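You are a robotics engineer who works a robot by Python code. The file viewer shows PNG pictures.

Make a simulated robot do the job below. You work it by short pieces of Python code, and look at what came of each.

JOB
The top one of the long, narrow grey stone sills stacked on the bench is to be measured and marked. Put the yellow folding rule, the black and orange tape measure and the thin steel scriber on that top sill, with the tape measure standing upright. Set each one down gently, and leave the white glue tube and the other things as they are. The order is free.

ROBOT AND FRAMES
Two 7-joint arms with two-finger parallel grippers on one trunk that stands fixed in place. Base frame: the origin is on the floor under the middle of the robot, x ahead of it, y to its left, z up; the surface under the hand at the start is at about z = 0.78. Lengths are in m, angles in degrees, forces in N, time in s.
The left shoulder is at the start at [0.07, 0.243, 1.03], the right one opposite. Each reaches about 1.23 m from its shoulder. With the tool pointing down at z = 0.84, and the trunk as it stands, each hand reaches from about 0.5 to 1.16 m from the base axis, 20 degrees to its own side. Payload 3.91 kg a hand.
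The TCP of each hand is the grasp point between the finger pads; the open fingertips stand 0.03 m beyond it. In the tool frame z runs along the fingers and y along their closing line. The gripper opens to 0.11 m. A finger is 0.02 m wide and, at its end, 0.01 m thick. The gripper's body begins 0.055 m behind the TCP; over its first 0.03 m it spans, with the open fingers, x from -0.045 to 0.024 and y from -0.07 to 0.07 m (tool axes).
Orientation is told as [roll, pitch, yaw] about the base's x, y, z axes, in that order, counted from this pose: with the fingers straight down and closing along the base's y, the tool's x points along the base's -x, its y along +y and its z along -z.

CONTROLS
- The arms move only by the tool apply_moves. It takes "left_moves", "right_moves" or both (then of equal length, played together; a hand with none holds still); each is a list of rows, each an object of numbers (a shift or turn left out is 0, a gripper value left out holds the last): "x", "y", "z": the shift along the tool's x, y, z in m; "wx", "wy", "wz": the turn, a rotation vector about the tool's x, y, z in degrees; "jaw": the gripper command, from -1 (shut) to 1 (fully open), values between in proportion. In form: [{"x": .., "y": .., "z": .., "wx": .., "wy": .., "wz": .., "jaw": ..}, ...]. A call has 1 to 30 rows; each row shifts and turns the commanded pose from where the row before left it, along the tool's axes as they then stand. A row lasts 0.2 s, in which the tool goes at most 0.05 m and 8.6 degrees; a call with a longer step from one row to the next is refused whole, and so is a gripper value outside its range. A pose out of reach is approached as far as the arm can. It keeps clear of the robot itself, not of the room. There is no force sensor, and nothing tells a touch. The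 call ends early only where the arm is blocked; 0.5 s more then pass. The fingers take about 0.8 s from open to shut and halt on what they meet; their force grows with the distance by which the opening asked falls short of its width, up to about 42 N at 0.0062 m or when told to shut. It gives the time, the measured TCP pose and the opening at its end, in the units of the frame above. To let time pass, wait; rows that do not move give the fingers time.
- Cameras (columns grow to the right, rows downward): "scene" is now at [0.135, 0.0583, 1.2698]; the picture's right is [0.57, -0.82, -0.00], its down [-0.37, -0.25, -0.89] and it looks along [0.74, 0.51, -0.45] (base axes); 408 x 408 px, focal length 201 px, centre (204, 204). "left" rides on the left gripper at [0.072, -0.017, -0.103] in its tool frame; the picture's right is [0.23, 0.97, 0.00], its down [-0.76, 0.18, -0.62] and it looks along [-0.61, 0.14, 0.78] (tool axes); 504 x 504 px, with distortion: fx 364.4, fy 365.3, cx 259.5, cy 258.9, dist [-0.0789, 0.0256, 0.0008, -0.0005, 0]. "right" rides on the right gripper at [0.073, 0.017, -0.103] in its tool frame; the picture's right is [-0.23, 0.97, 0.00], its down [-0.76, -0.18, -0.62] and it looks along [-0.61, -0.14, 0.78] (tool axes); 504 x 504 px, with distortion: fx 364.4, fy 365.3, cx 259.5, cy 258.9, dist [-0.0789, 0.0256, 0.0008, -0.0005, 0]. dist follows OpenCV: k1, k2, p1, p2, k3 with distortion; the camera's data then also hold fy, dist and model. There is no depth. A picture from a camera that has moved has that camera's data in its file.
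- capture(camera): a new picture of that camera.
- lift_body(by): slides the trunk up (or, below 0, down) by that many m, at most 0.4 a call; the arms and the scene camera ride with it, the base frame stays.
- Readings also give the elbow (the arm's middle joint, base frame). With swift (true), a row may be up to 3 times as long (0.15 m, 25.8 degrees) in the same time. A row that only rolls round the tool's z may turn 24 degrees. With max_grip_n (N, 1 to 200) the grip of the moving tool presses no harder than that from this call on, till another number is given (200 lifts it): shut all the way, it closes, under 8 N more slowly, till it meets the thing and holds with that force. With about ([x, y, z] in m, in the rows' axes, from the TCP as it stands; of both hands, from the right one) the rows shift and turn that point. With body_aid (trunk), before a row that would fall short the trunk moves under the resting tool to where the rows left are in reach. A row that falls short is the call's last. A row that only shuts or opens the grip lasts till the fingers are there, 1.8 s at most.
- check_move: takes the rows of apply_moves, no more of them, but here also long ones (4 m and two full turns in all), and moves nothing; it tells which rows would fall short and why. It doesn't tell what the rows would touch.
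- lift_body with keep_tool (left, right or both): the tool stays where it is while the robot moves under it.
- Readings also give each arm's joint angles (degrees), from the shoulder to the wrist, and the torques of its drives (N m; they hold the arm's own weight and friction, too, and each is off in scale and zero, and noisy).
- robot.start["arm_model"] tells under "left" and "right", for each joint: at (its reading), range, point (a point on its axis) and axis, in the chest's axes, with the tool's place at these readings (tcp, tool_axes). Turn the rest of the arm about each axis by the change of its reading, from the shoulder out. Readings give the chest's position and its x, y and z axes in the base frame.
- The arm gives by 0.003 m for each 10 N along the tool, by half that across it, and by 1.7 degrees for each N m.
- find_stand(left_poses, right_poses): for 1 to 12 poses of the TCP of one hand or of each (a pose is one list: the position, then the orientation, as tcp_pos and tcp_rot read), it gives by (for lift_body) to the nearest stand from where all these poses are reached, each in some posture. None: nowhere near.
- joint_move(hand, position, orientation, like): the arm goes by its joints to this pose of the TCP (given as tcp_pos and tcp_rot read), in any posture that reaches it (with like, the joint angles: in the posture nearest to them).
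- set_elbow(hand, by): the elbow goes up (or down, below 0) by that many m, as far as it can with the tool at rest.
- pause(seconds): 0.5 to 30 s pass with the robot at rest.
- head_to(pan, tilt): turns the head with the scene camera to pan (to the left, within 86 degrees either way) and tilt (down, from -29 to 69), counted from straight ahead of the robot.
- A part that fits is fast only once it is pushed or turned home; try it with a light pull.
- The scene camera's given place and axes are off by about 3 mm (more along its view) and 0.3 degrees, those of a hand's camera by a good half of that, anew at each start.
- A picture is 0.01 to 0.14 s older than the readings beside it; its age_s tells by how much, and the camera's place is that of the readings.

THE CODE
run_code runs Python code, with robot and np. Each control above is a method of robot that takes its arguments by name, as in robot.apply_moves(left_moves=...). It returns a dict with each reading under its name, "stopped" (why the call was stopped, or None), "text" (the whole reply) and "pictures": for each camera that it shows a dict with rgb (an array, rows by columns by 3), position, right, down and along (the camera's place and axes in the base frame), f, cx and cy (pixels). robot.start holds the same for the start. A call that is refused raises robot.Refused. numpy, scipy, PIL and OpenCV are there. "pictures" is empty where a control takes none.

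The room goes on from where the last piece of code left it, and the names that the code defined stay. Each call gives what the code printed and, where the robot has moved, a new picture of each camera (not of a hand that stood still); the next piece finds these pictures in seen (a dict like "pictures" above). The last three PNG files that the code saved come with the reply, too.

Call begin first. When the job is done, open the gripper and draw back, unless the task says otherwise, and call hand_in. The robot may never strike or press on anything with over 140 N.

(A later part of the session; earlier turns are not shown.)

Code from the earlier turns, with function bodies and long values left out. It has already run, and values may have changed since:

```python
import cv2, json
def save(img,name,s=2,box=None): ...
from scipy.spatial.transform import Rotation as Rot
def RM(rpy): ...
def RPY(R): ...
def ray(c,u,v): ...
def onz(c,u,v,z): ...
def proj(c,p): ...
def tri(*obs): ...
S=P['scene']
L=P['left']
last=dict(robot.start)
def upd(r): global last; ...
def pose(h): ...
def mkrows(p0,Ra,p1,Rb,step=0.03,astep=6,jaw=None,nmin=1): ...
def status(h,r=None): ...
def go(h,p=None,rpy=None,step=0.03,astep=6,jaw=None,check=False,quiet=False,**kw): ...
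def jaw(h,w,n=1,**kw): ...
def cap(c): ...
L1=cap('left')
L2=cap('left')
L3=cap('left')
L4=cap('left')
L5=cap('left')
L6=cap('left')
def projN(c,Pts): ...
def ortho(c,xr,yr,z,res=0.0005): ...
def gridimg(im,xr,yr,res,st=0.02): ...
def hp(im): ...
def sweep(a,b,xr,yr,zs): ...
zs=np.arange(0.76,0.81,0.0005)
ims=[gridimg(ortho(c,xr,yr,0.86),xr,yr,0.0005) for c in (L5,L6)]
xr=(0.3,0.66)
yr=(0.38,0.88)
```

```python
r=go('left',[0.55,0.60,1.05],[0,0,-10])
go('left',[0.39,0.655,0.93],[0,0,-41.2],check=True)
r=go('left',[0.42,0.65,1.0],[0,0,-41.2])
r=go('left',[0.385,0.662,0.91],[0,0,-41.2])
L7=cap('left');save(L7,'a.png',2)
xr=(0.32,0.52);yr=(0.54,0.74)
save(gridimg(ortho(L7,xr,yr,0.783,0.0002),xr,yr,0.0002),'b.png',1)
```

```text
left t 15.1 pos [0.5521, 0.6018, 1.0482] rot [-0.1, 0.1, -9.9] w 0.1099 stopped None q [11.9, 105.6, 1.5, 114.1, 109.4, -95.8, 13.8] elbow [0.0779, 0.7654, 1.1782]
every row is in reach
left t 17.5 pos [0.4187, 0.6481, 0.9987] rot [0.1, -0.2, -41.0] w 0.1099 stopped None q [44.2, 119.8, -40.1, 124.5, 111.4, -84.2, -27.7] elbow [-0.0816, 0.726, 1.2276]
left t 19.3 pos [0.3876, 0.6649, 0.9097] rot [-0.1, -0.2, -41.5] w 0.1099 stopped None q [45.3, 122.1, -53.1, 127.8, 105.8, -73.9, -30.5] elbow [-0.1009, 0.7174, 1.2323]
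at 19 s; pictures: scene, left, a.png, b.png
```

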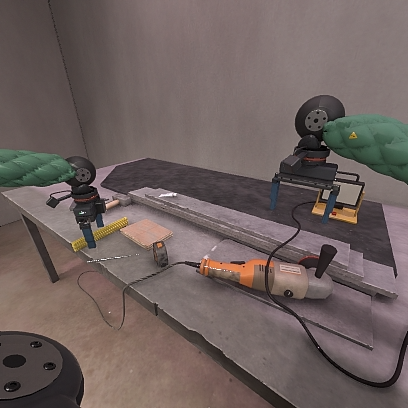

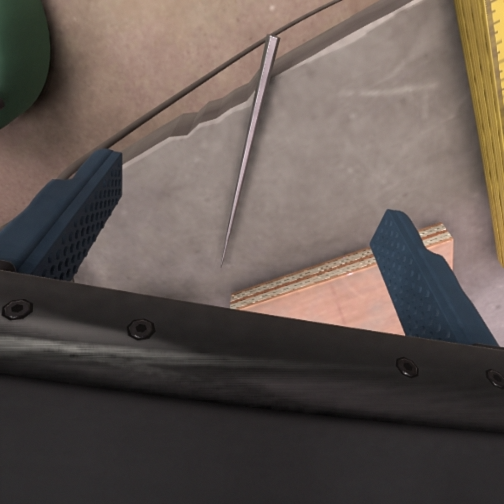

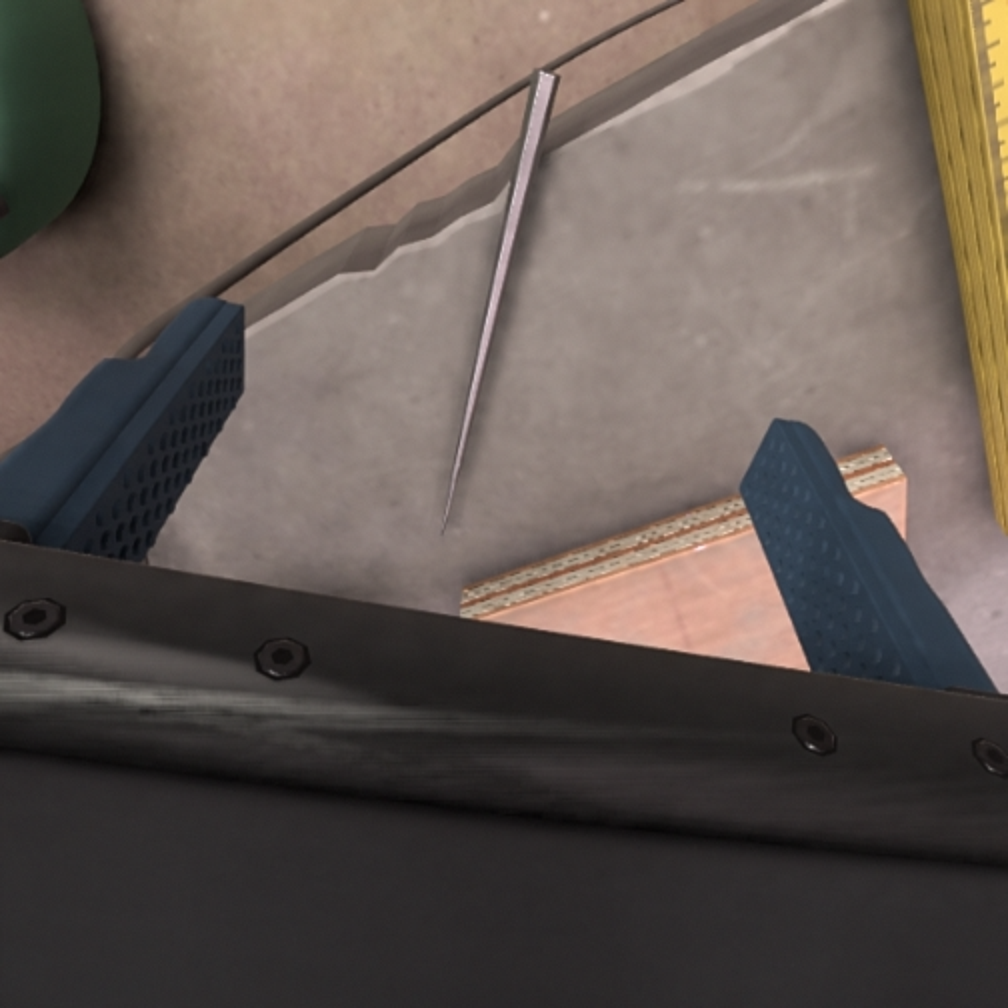

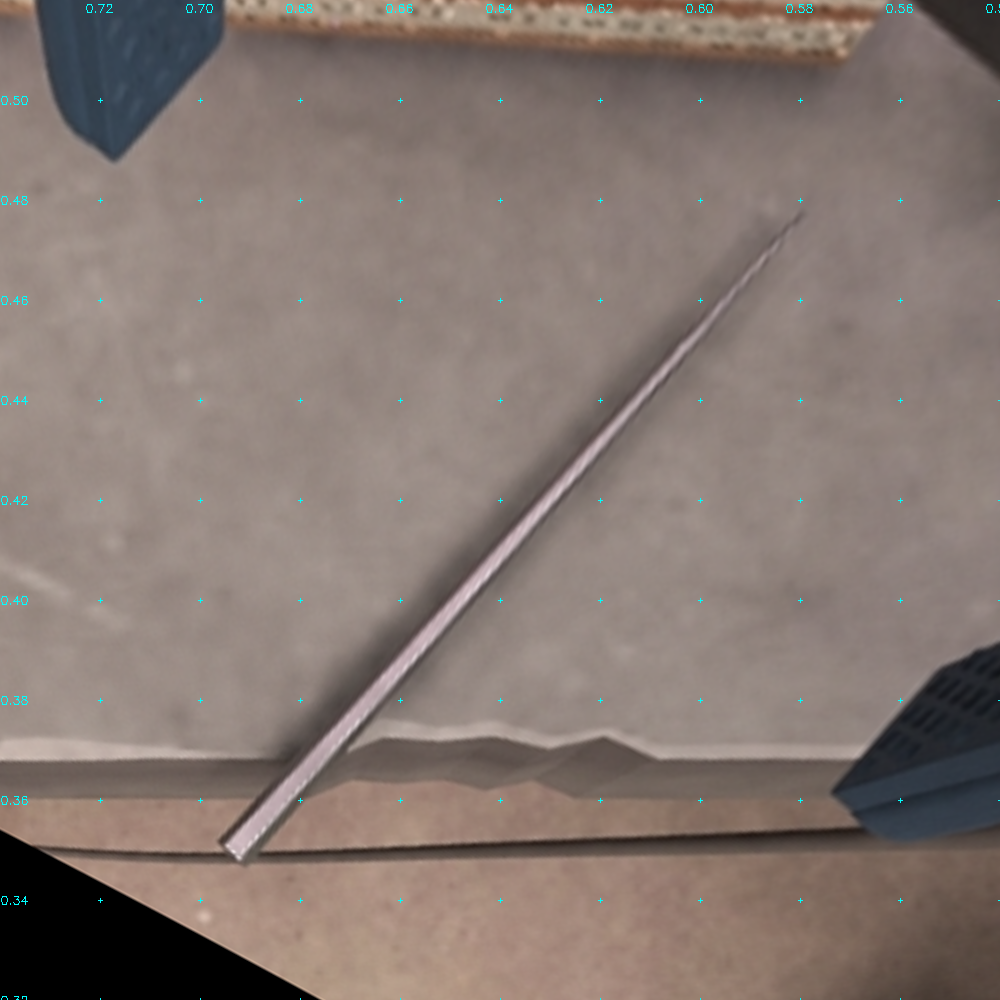

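```python
def totool(c,h,u,v,yplane):
    p,R=pose(h);o,d=ray(c,u,v);o=R.T@(o-p);d=R.T@d
    return o+d*(yplane-o[1])/d[1]
for u,v,y in [(243,305,-.055),(243,390,-.055),(778,420,.055),(740,488,.055)]:
    print(totool(L7,'left',u/2,v/2,y))
jaw('left',0.026)
r=go('left',[0.3978,0.6503,0.86],[0,0,-41.6],step=0.02)
r=go('left',[0.3978,0.6503,0.83],[0,0,-41.6],step=0.01)
L8=cap('left');save(L8,'a.png',2)
```

```text
[ 0.0092 -0.055   0.025 ]
[-0.0093 -0.055   0.0254]
[0.007  0.055  0.0292]
[-0.0123  0.055   0.0304]
left t 20.3 pos [0.3868, 0.6638, 0.9109] rot [-0.2, 0.2, -41.4] w 0.026 stopped None q [45.1, 122.1, -52.9, 127.7, 105.8, -74.2, -30.4] elbow [-0.0995, 0.7145, 1.2282]
left t 21.3 pos [0.3979, 0.652, 0.8593] rot [0.3, 0.0, -41.4] w 0.026 stopped None q [42.8, 119.1, -55.7, 129.0, 100.8, -69.9, -26.7] elbow [-0.074, 0.7282, 1.214]
left t 22.3 pos [0.3993, 0.6474, 0.8302] rot [0.0, 0.0, -42.0] w 0.026 stopped None q [41.6, 117.8, -57.7, 129.3, 98.3, -67.3, -25.8] elbow [-0.064, 0.7357, 1.2104]
at 22 s; pictures: scene, left, a.png
```

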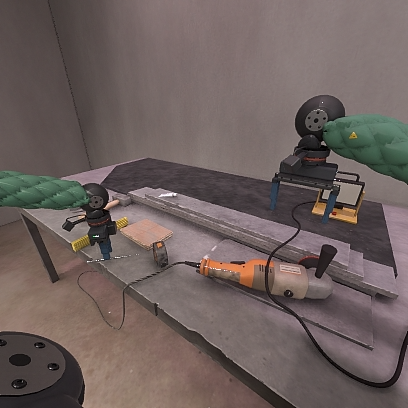

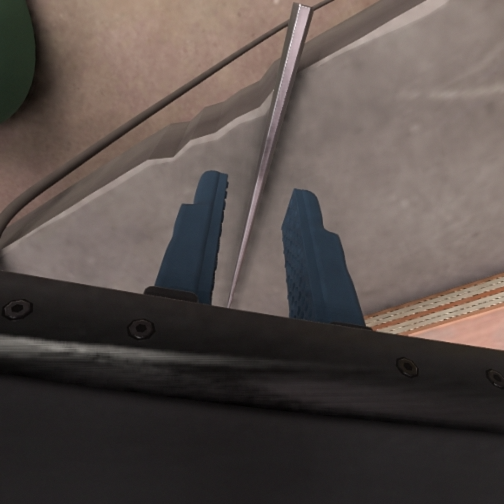

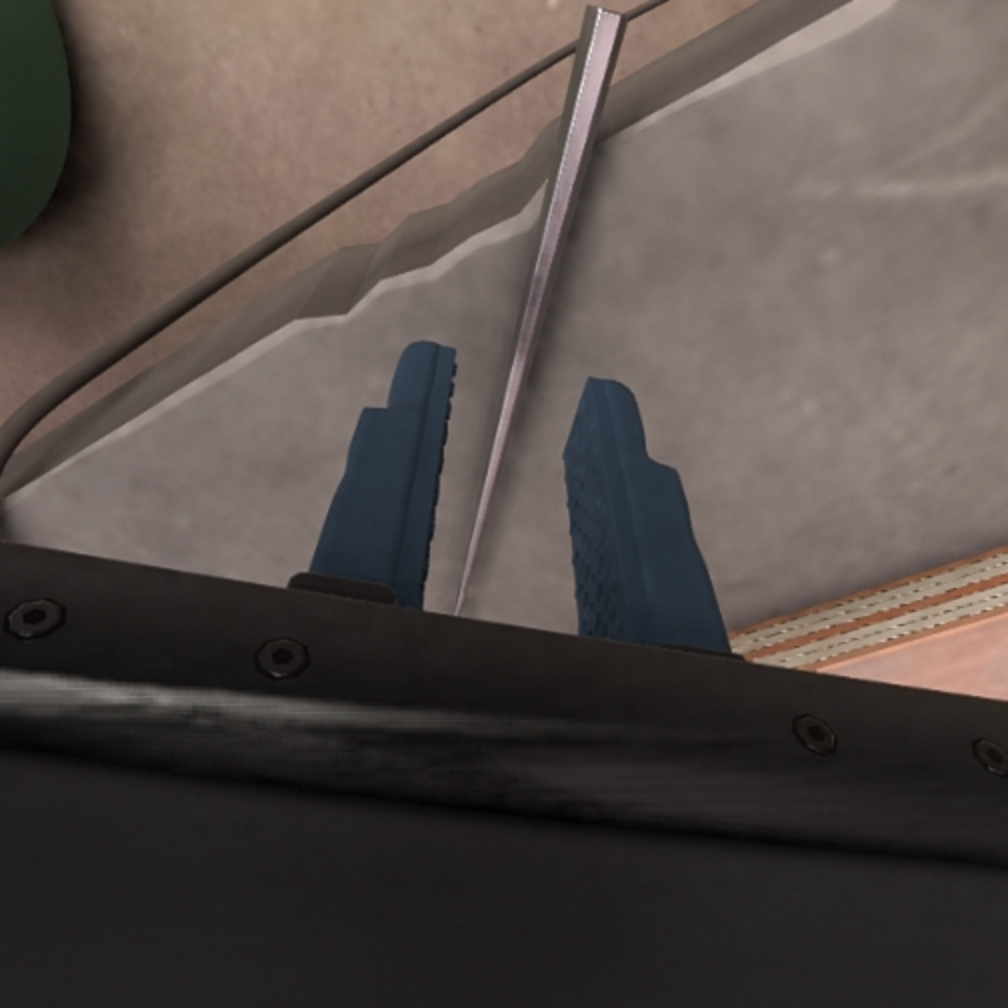

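```python
CMD={h:list(pose(h)) for h in('left','right')}
RES={'left':[],'right':[]}
def go(h,p=None,rpy=None,step=0.03,astep=6,jaw=None,check=False,quiet=False,**kw):
    p0,Ra=CMD[h]
    p1=p0 if p is None else np.array(p,float)
    Rb=Ra if rpy is None else (RM(rpy) if np.ndim(rpy)==1 else np.array(rpy))
    if check:
        rows=mkrows(p0,Ra,p1,Rb,max(step,0.04),8,jaw)
        print(robot.check_move(**{h+'_moves':rows})['text']);return
    rows=mkrows(p0,Ra,p1,Rb,step,astep,jaw)
    for i in range(0,len(rows),30):
        r=upd(robot.apply_moves(**{h+'_moves':rows[i:i+30]},**kw))
        if r['stopped']:
            print(r['text']);CMD[h]=list(pose(h));raise RuntimeError('stopped')
    CMD[h]=[p1,Rb]
    pm,Rm=pose(h)
    e=np.r_[(pm-p1)*1000,np.degrees(Rot.from_matrix(Rm@Rb.T).as_rotvec())]
    RES[h].append(e)
    if not quiet: status(h);print('   resid',e.round(2))
    return r
def toolplane(c,h,u,v,zt):
    p,R=pose(h);o,d=ray(c,u,v);o=R.T@(o-p);d=R.T@d
    return o+d*(zt-o[2])/d[2]
for u,v in [(606,10),(545,270),(519,365),(458,610)]:
    print(toolplane(L8,'left',u/2,v/2,0.047),onz(L8,u/2,v/2,0.783))
print('tips',toolplane(L8,'left',455/2,348/2,0.028),toolplane(L8,'left',589/2,377/2,0.028))
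print('bench',sweep(L7,L8,(0.38,0.42),(0.68,0.72),np.arange(0.76,0.81,0.0005)))
for z in (0.826,0.822,0.818):
    go('left',[0.3993,0.6474,z],step=0.005)
print(np.mean(RES['left'],0))
L9=cap('left');save(L9,'a.png',2)
```

```text
[0.0693 0.001  0.047 ] [0.3485 0.6946 0.783 ]
[0.0213 0.0021 0.047 ] [0.385  0.6632 0.783 ]
[-0.0016  0.0018  0.047 ] [0.4018 0.6476 0.783 ]
[-0.0833  0.0023  0.047 ] [0.4629 0.5932 0.783 ]
tips [ 0.0085 -0.0136  0.028 ] [0.0083 0.0141 0.028 ]
bench (np.float64(0.7825), 0.78)
left t 22.9 pos [0.3983, 0.6481, 0.8264] rot [0.0, 0.0, -42.0] w 0.026 stopped None q [41.4, 117.6, -58.0, 129.2, 97.9, -67.0, -25.7] elbow [-0.063, 0.7363, 1.2137]
   resid [-1.   0.7  0.4  0.   0.   0. ]
left t 23.5 pos [0.3972, 0.6504, 0.8224] rot [0.0, 0.0, -41.9] w 0.026 stopped None q [41.3, 117.6, -58.5, 129.1, 97.6, -66.6, -25.7] elbow [-0.0616, 0.7387, 1.2097]
   resid [-2.1  3.   0.4  0.   0.   0.1]
left t 24.1 pos [0.3994, 0.6489, 0.8193] rot [0.0, 0.0, -41.9] w 0.026 stopped None q [41.1, 117.3, -58.7, 129.1, 97.3, -66.2, -25.6] elbow [-0.0569, 0.7368, 1.2084]
   resid [0.1 1.5 1.3 0.  0.  0.1]
[-1.      1.7333  0.7     0.      0.      0.0667]
at 24 s; pictures: scene, left, a.png
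```

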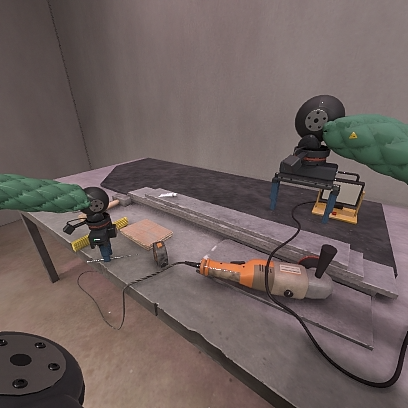

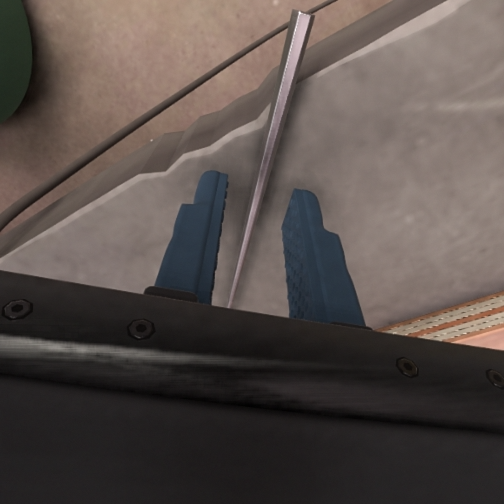

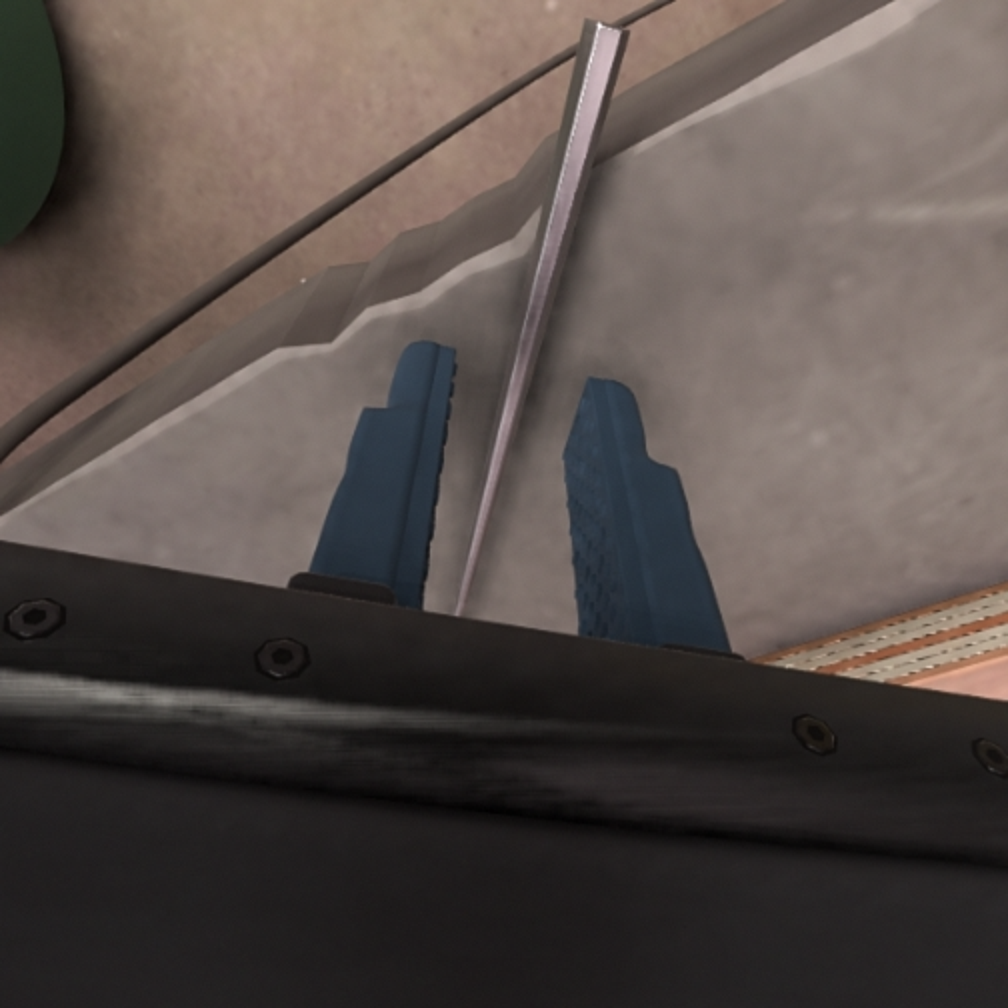

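```python
for z in (0.814,0.812,0.811,0.8102):
    go('left',[0.3997,0.6479,z],step=0.004);print(last['left_joint torques'])
r=jaw('left',0.012)
r=jaw('left',0.0,max_grip_n=20)
print(last['left_joint torques'])
L10=cap('left');save(L10,'a.png',2)
```

```text
left t 24.8 pos [0.3989, 0.6496, 0.8158] rot [0.0, 0.0, -41.9] w 0.026 stopped None q [41.0, 117.2, -58.9, 129.0, 97.0, -66.0, -25.5] elbow [-0.0588, 0.7377, 1.207]
   resid [-0.8  1.7  1.8  0.   0.   0.1]
[4.5, 36.81, 18.27, -3.66, 0.25, 0.23, -0.38]
left t 25.3 pos [0.3991, 0.6509, 0.8124] rot [0.0, 0.0, -41.9] w 0.026 stopped None q [40.8, 117.0, -59.2, 129.0, 96.7, -65.7, -25.4] elbow [-0.0581, 0.7399, 1.2065]
   resid [-0.6  3.   0.4  0.   0.   0.1]
[5.03, 37.41, 18.53, -3.74, 0.17, -0.02, -0.31]
left t 25.8 pos [0.3986, 0.6494, 0.8128] rot [0.0, 0.0, -41.9] w 0.026 stopped None q [40.8, 117.0, -59.2, 129.0, 96.7, -65.6, -25.4] elbow [-0.0581, 0.7399, 1.2065]
   resid [-1.1  1.5  1.8  0.   0.   0.1]
[4.31, 35.59, 19.21, -3.34, 0.16, 0.31, -0.32]
left t 26.2 pos [0.3989, 0.649, 0.8114] rot [0.0, 0.0, -41.9] w 0.026 stopped None q [40.7, 116.9, -59.2, 129.0, 96.5, -65.6, -25.3] elbow [-0.0573, 0.737, 1.2056]
   resid [-0.8  1.1  1.2  0.   0.   0.1]
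[3.87, 37.52, 20.04, -1.35, 0.27, 0.23, -0.37]
left t 26.8 pos [0.3991, 0.6493, 0.8116] rot [-0.1, 0.0, -41.9] w 0.0123 stopped None q [40.7, 116.8, -59.2, 128.9, 96.7, -65.7, -25.4] elbow [-0.0573, 0.737, 1.2056]
left t 27.6 pos [0.4003, 0.6508, 0.8109] rot [-0.1, 0.0, -41.9] w 0.0065 stopped None q [40.7, 116.8, -59.1, 128.8, 96.8, -65.8, -25.5] elbow [-0.0574, 0.7398, 1.2031]
[5.86, 39.13, 18.62, -3.66, 0.23, 0.18, -0.19]
at 28 s; pictures: scene, left, a.png
```

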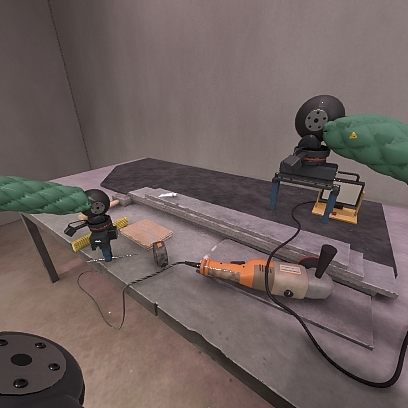

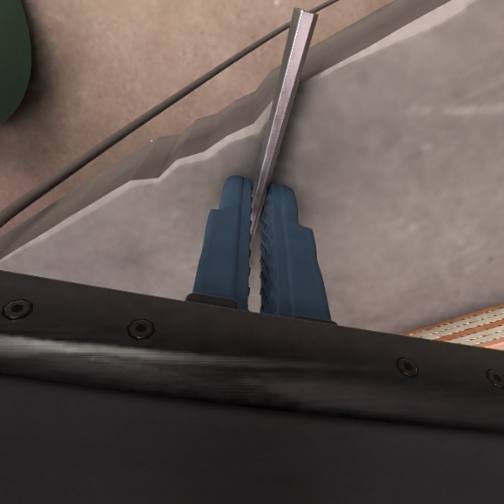

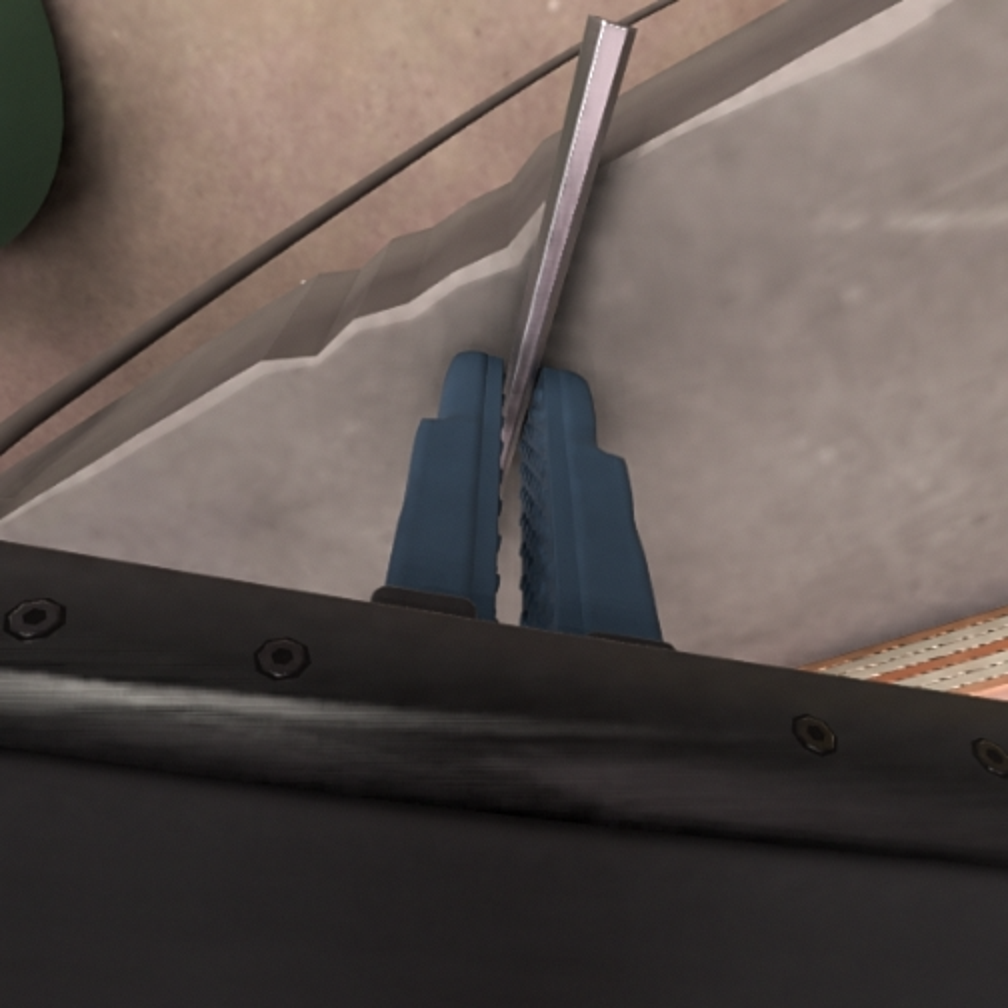

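```python
go('left',[0.3997,0.6479,0.825],step=0.004)
L11=cap('left')
save(np.hstack([L10['rgb'][:330,150:380],L11['rgb'][:330,150:380]]),'a.png',3)
```

```text
left t 28.7 pos [0.3993, 0.6504, 0.8254] rot [-0.1, 0.0, -41.9] w 0.0065 stopped None q [41.2, 117.6, -58.1, 128.9, 98.2, -66.9, -26.1] elbow [-0.0589, 0.7363, 1.2095]
   resid [-0.4   2.5   0.4  -0.07  0.07  0.1 ]
at 29 s; pictures: scene, left, a.png
```

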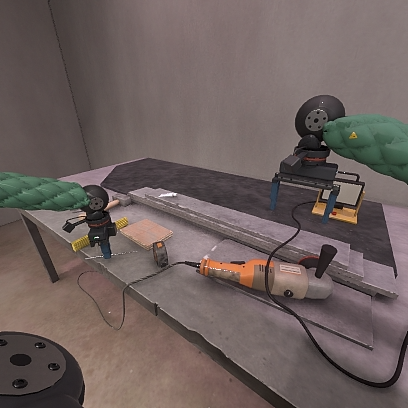

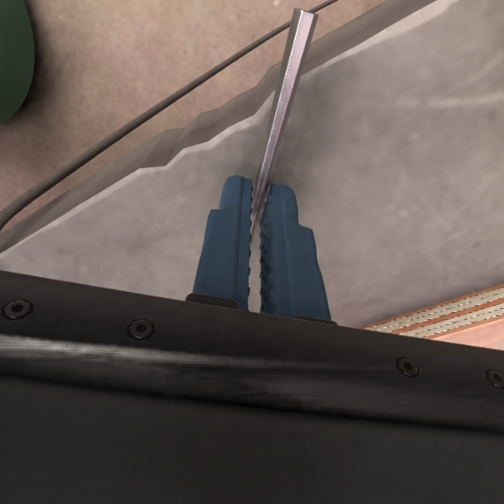

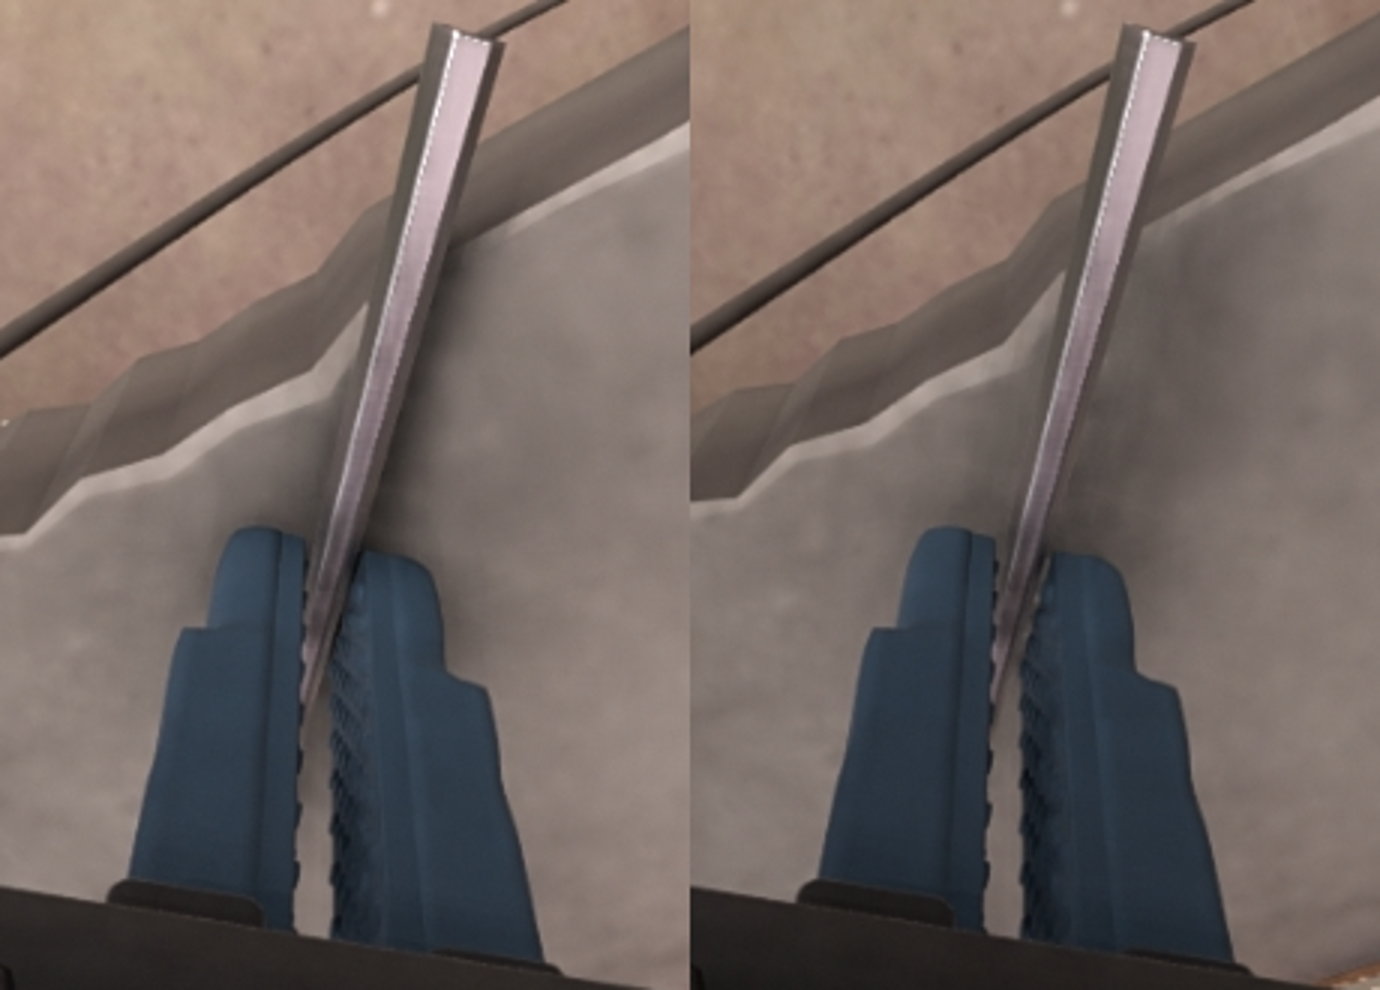

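```python
go('left',[0.3997,0.6479,0.96],step=0.02)
go('left',[0.785,0.56,0.96],[0,0,-90],check=True)
go('left',[0.785,0.56,0.96],[0,0,-90],step=0.025,astep=4)
L12=cap('left');save(L12,'a.png',2)
```

```text
left t 30.7 pos [0.3996, 0.6479, 0.9615] rot [-0.1, 0.0, -41.9] w 0.0065 stopped None q [45.3, 121.6, -46.1, 127.1, 109.5, -79.8, -29.5] elbow [-0.0966, 0.7154, 1.2289]
   resid [-0.1   0.    1.5  -0.07  0.07  0.1 ]
every row is in reach
left t 34.3 pos [0.7839, 0.5621, 0.9625] rot [0.0, 0.1, -89.6] w 0.0065 stopped None q [78.2, 64.6, -59.3, 91.1, 84.6, -109.6, -65.5] elbow [0.3314, 0.7202, 0.9964]
   resid [-1.1  2.1  2.5  0.1  0.   0.4]
at 34 s; pictures: scene, left, a.png
```

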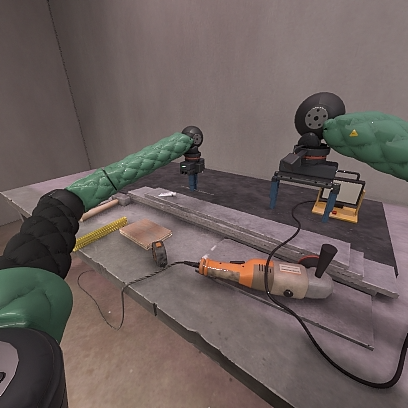

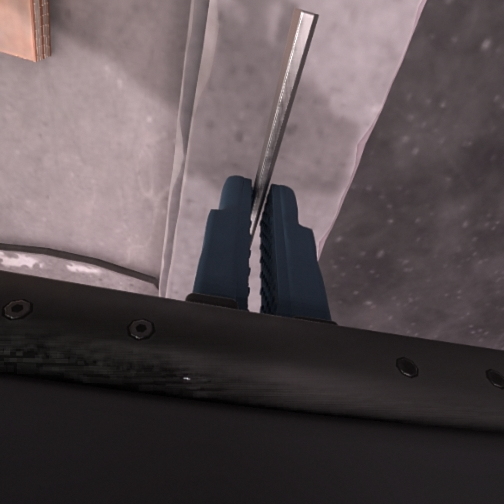

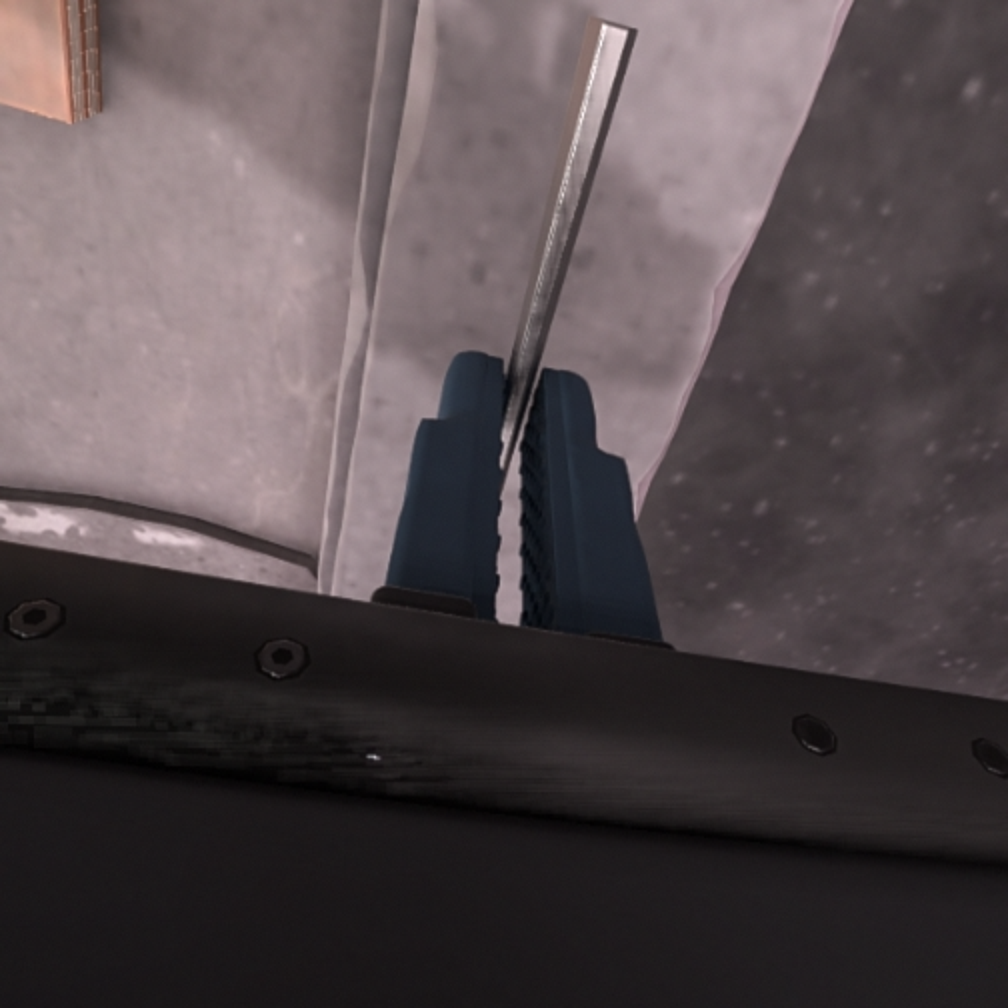

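```python
r=upd(robot.set_elbow(hand='left',by=0.15));status('left')
for z in (0.93,0.91,0.90):
    go('left',[0.785,0.56,z],step=0.01)
L13=cap('left');save(L13,'a.png',2)
xr=(0.70,0.90);yr=(0.45,0.70)
save(gridimg(ortho(L13,xr,yr,0.86,0.00025),xr,yr,0.00025),'b.png',1)
```

```text
left t 36.9 pos [0.7852, 0.5631, 0.9623] rot [0.1, -0.1, -90.1] w 0.0065 stopped None q [118.2, 65.7, -113.7, 91.0, 100.9, -91.6, -66.9] elbow [0.3008, 0.7215, 1.1347]
left t 37.9 pos [0.7849, 0.5624, 0.9317] rot [0.1, -0.1, -90.0] w 0.0065 stopped None q [116.4, 66.1, -114.6, 91.7, 100.0, -89.0, -66.7] elbow [0.3015, 0.722, 1.1288]
   resid [-0.1  2.4  1.7 -0.1 -0.1  0. ]
left t 38.9 pos [0.7844, 0.5634, 0.9111] rot [0.1, -0.1, -90.0] w 0.0065 stopped None q [114.8, 66.3, -114.5, 92.1, 99.3, -87.6, -66.5] elbow [0.3066, 0.723, 1.1227]
   resid [-0.6  3.4  1.1 -0.1 -0.1  0. ]
left t 39.5 pos [0.7841, 0.5634, 0.9008] rot [0.1, -0.1, -90.0] w 0.0065 stopped None q [114.1, 66.4, -114.5, 92.2, 99.0, -86.9, -66.4] elbow [0.3026, 0.7235, 1.1187]
   resid [-0.9  3.4  0.8 -0.1 -0.1  0. ]
at 40 s; pictures: scene, left, a.png, b.png
```

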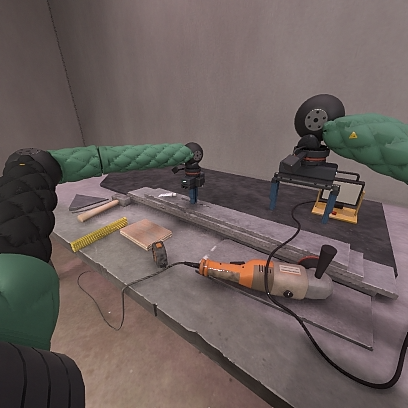

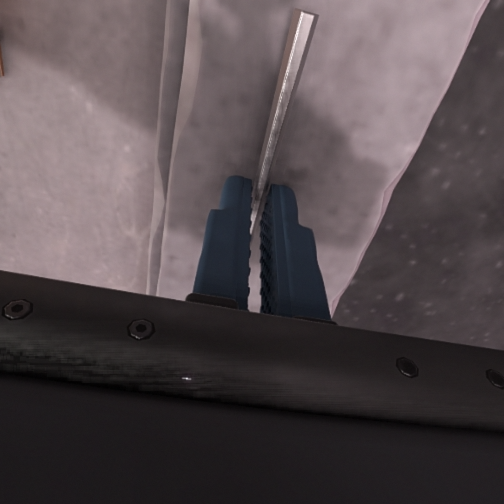

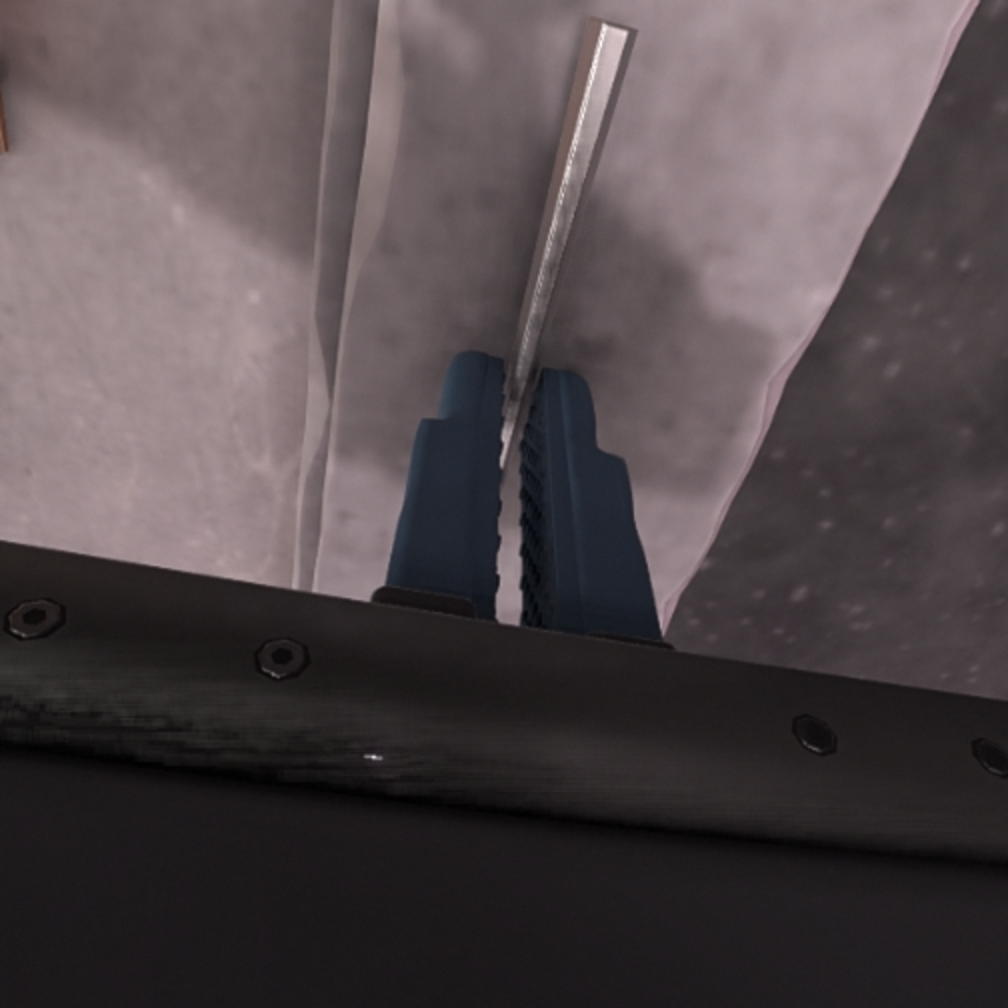

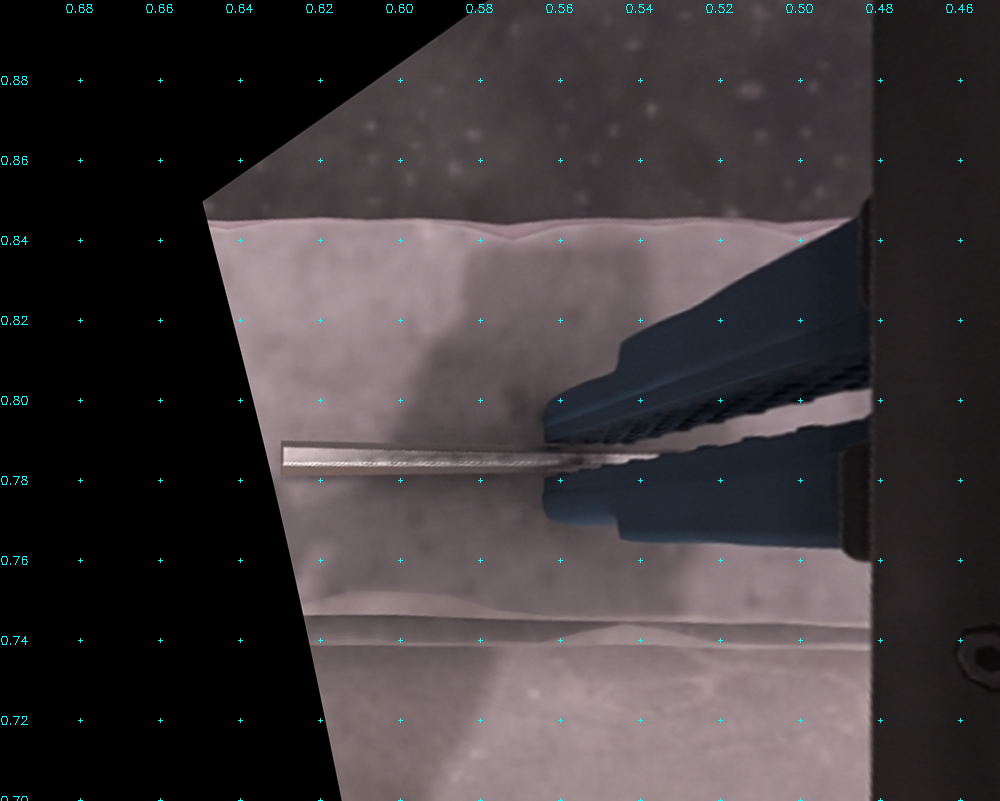

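```python
go('left',[0.780,0.57,0.90],step=0.005)
for z in (0.896,0.893,0.892,0.891,0.8902):
    go('left',[0.780,0.57,z],step=0.002);print(last['left_joint torques'])
L14=cap('left')
save(np.hstack([L10['rgb'][:330,150:380],L14['rgb'][:330,150:380]]),'a.png',3)
```

```text
left t 40.4 pos [0.7819, 0.572, 0.9017] rot [0.1, -0.1, -90.1] w 0.0065 stopped None q [114.1, 67.3, -114.3, 92.3, 98.6, -87.2, -67.2] elbow [0.2955, 0.7294, 1.1132]
   resid [ 1.9  2.   1.7 -0.1 -0.1 -0.1]
left t 41.4 pos [0.7804, 0.5734, 0.8967] rot [0.1, -0.1, -90.0] w 0.0065 stopped None q [113.8, 67.3, -114.3, 92.3, 98.5, -87.0, -67.2] elbow [0.2977, 0.73, 1.1167]
   resid [ 0.4  3.4  0.7 -0.1 -0.1  0. ]
[31.3, -21.45, 24.52, -4.26, 0.45, 0.2, -0.25]
left t 42.1 pos [0.7804, 0.573, 0.8945] rot [0.1, -0.1, -90.0] w 0.0065 stopped None q [113.6, 67.4, -114.3, 92.3, 98.4, -86.8, -67.2] elbow [0.2928, 0.7284, 1.1115]
   resid [ 0.4  3.   1.5 -0.1 -0.1  0. ]
[32.26, -19.82, 25.85, -3.64, 0.3, 0.31, 0.0]
left t 42.8 pos [0.7792, 0.5721, 0.894] rot [0.1, -0.1, -90.1] w 0.0065 stopped None q [113.5, 67.3, -114.3, 92.4, 98.4, -86.7, -67.1] elbow [0.2961, 0.7287, 1.1109]
   resid [-0.8  2.1  2.  -0.1 -0.1 -0.1]
[32.18, -20.79, 25.05, -3.44, -0.02, 0.19, -0.26]
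left t 43.3 pos [0.7795, 0.5729, 0.8928] rot [0.1, -0.1, -90.1] w 0.0065 stopped None q [113.4, 67.4, -114.3, 92.4, 98.3, -86.6, -67.1] elbow [0.2919, 0.7264, 1.1137]
   resid [-0.5  2.9  1.8 -0.1 -0.1 -0.1]
[32.68, -17.93, 24.4, -3.15, 0.24, 0.41, -0.26]
left t 43.7 pos [0.7797, 0.5733, 0.8925] rot [0.1, -0.1, -90.0] w 0.0065 stopped None q [113.4, 67.4, -114.3, 92.4, 98.3, -86.6, -67.2] elbow [0.2919, 0.7264, 1.1137]
   resid [-0.3  3.3  2.3 -0.1 -0.1  0. ]
[32.2, -19.85, 24.23, -4.77, -0.08, 0.48, -0.44]
at 44 s; pictures: scene, left, a.png
```

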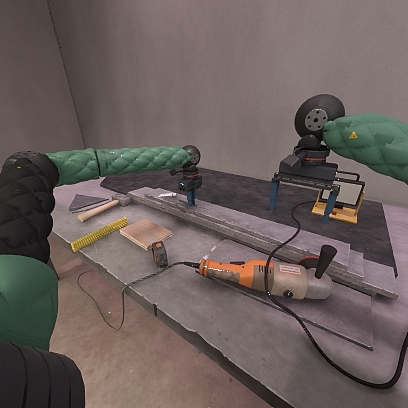

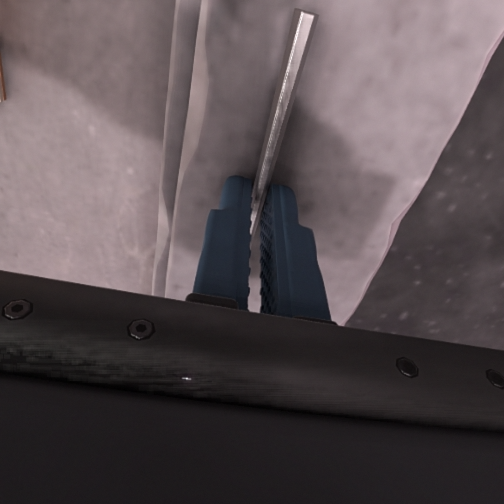

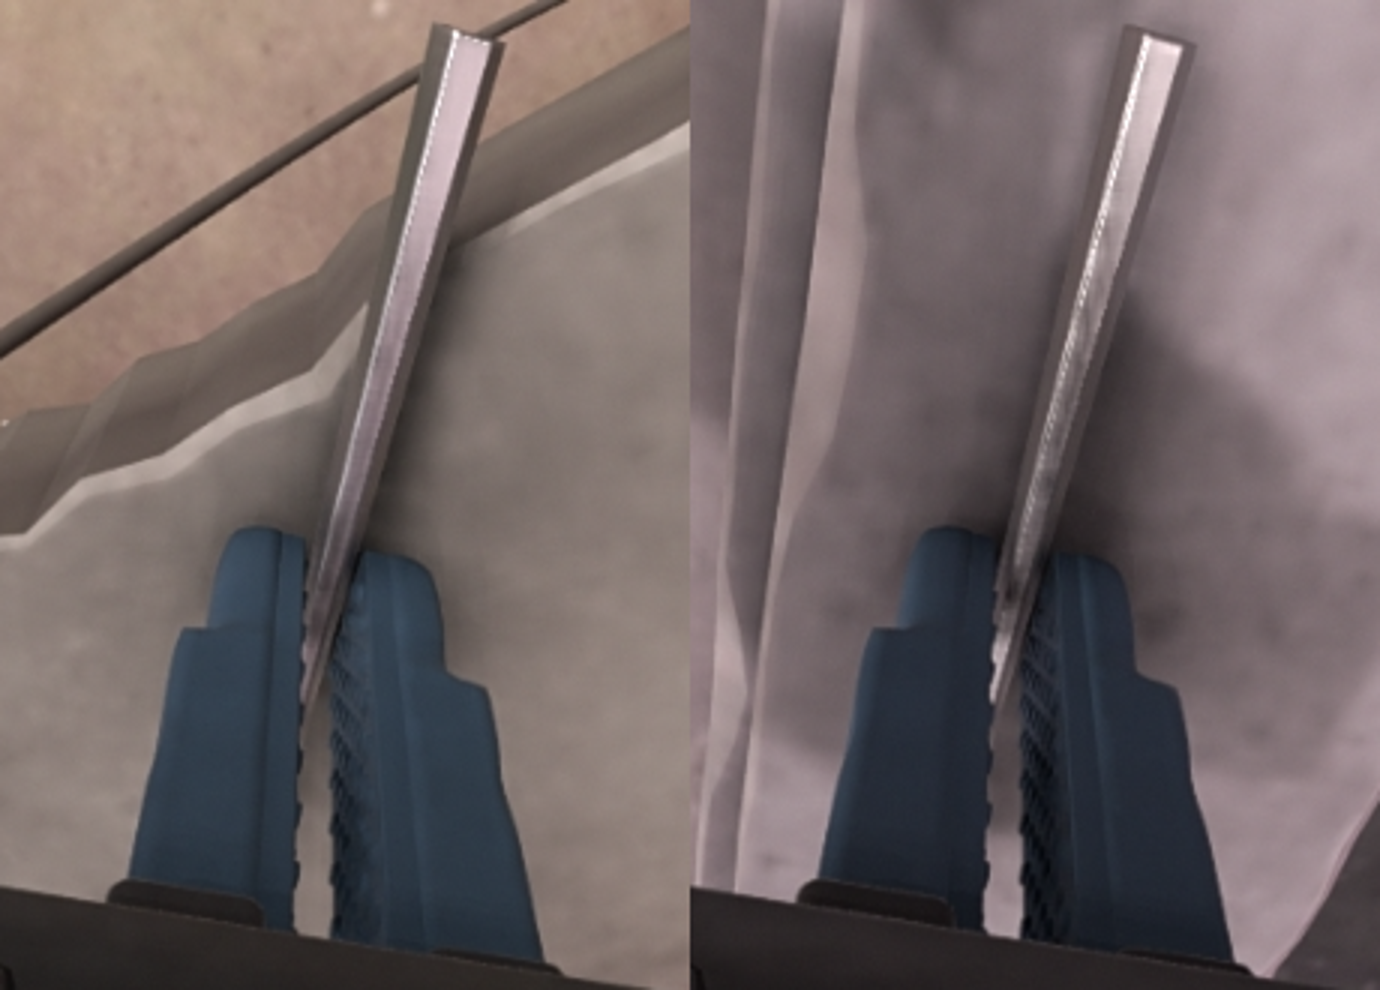

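```python
def tq(h,n=6):
    T=[]
    for i in range(n):
        r=robot.capture(camera=h)
        if h+'_joint torques' not in r: return None
        T.append(r[h+'_joint torques'])
    return np.mean(T,0).round(2)
print(tq('left'))
ims=[L14['rgb'][:330,150:380]]
for z in (0.8892,0.8884):
    go('left',[0.780,0.57,z],step=0.001);print(last['left_joint torques'],tq('left'))
    ims.append(cap('left')['rgb'][:330,150:380])
save(np.hstack(ims),'a.png',2.2)
```

```text
None
left t 44.5 pos [0.7792, 0.5726, 0.8911] rot [0.1, -0.1, -90.0] w 0.0065 stopped None q [113.3, 67.5, -114.3, 92.5, 98.2, -86.5, -67.1] elbow [0.2944, 0.7308, 1.1117]
   resid [-0.8  2.6  1.9 -0.1 -0.1  0. ]
[30.14, -19.55, 23.65, -2.45, 0.18, 0.17, -0.19] None
left t 44.7 pos [0.7793, 0.5727, 0.891] rot [0.1, -0.1, -90.0] w 0.0065 stopped None q [113.3, 67.5, -114.3, 92.5, 98.2, -86.5, -67.1] elbow [0.2935, 0.7286, 1.1132]
   resid [-0.7  2.7  2.6 -0.1 -0.1  0. ]
[32.01, -19.81, 25.1, -2.17, 0.25, 0.34, -0.32] None
at 45 s; pictures: scene, a.png
```

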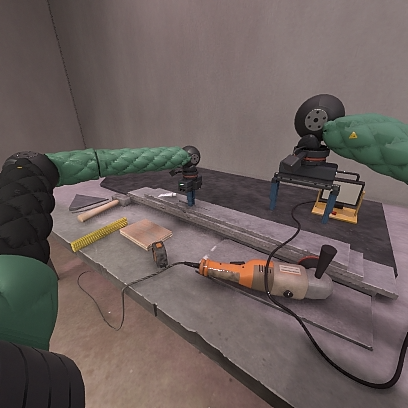

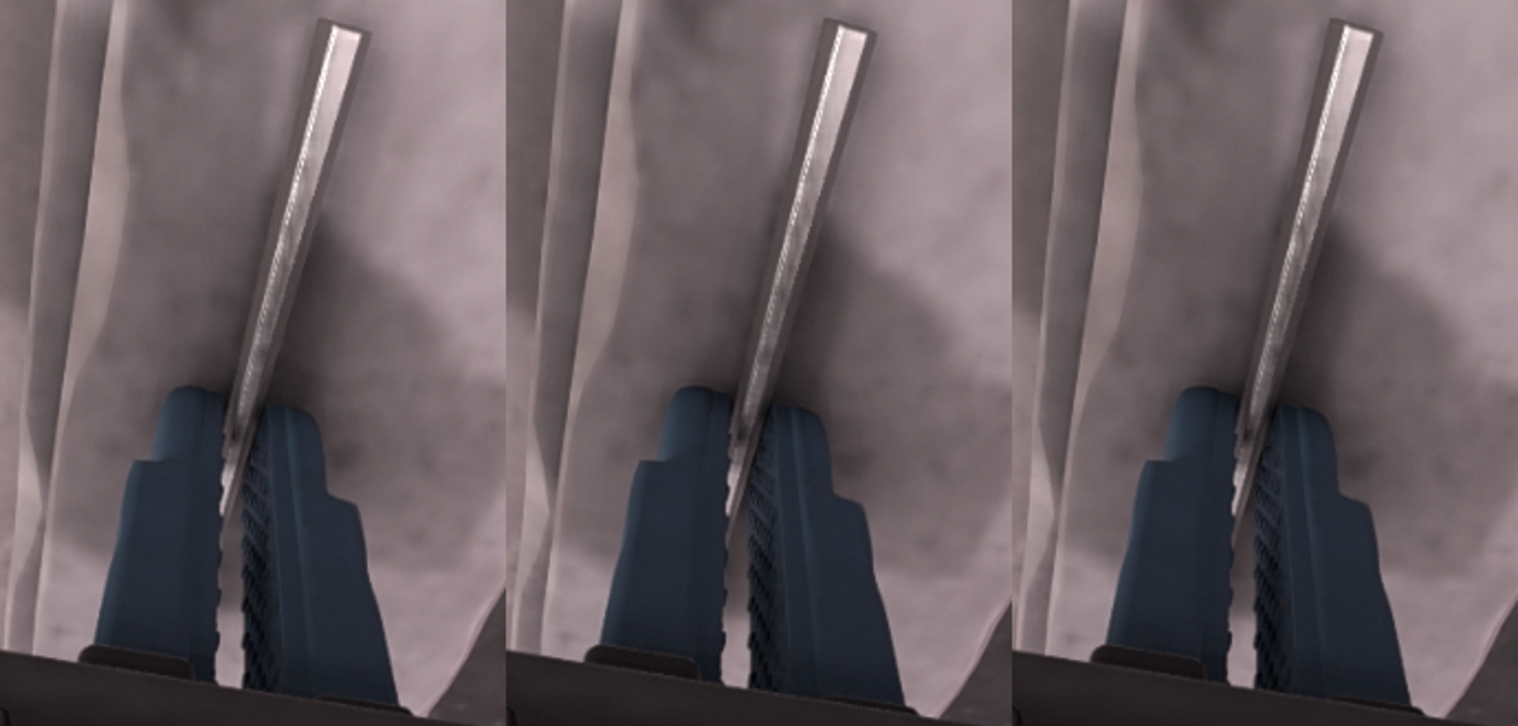

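```python
def shift(a,b,box):
    x0,y0,x1,y1=box
    A=cv2.GaussianBlur(a[y0:y1,x0:x1].astype(np.float32).mean(-1),(0,0),1);B=cv2.GaussianBlur(b[y0:y1,x0:x1].astype(np.float32).mean(-1),(0,0),1)
    W=np.eye(2,3,dtype=np.float32)
    try:
        cc,W=cv2.findTransformECC(A,B,W,cv2.MOTION_TRANSLATION,(3,100,1e-6))
    except Exception as e: return None
    return W[:,2].round(2)
a=cap('left')['rgb']
print(shift(L14['rgb'],a,(340,150,460,310)))
go('left',[0.780,0.57,0.8872],step=0.001);print(last['left_joint torques'])
b=cap('left')['rgb'];print(shift(a,b,(340,150,460,310)))
```

```text
[2.1  2.73]
left t 45.5 pos [0.7797, 0.5725, 0.8897] rot [0.1, -0.1, -90.0] w 0.0065 stopped None q [114.4, 67.1, -115.8, 92.3, 98.7, -86.0, -67.2] elbow [0.2963, 0.729, 1.1183]
   resid [-0.3  2.5  2.5 -0.1 -0.1  0. ]
[30.76, -22.38, 20.73, -3.14, 0.15, 0.52, -0.38]
[-1.33 -0.13]
at 45 s; pictures: scene
```

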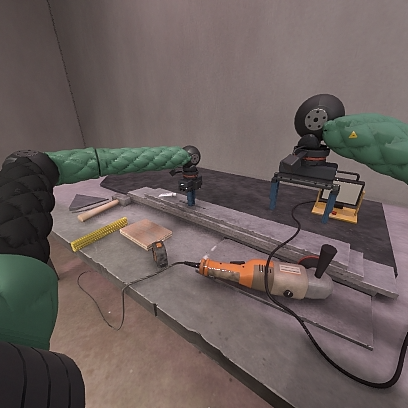

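```python
jaw('left',0.011);a=cap('left')['rgb']
jaw('left',0.022)
go('left',[0.780,0.57,0.905],step=0.005)
c=cap('left')['rgb']
go('left',[0.780,0.57,0.97],step=0.02)
save(np.hstack([b[:330,150:380],a[:330,150:380],c[:330,150:380]]),'a.png',2.2)
```

```text
left t 46.0 pos [0.7799, 0.5732, 0.8898] rot [0.1, -0.1, -90.0] w 0.0105 stopped None q [114.4, 67.2, -115.8, 92.4, 98.7, -86.0, -67.2] elbow [0.2963, 0.729, 1.1183]
left t 46.6 pos [0.7799, 0.573, 0.8898] rot [0.1, 0.0, -90.0] w 0.0213 stopped None q [114.4, 67.2, -115.8, 92.4, 98.7, -86.0, -67.2] elbow [0.2963, 0.729, 1.1183]
left t 47.7 pos [0.7801, 0.5745, 0.9067] rot [0.1, -0.1, -90.0] w 0.0216 stopped None q [115.1, 67.2, -114.9, 92.2, 99.0, -87.5, -67.2] elbow [0.2973, 0.7296, 1.1153]
   resid [ 0.1  4.5  1.7 -0.1 -0.1  0. ]
left t 49.1 pos [0.7801, 0.5732, 0.972] rot [0.1, -0.1, -90.0] w 0.0216 stopped None q [118.7, 66.3, -113.0, 90.7, 100.8, -92.9, -67.6] elbow [0.2943, 0.7233, 1.1383]
   resid [ 0.1  3.2  2.  -0.1 -0.1  0. ]
at 49 s; pictures: scene, left, a.png
```

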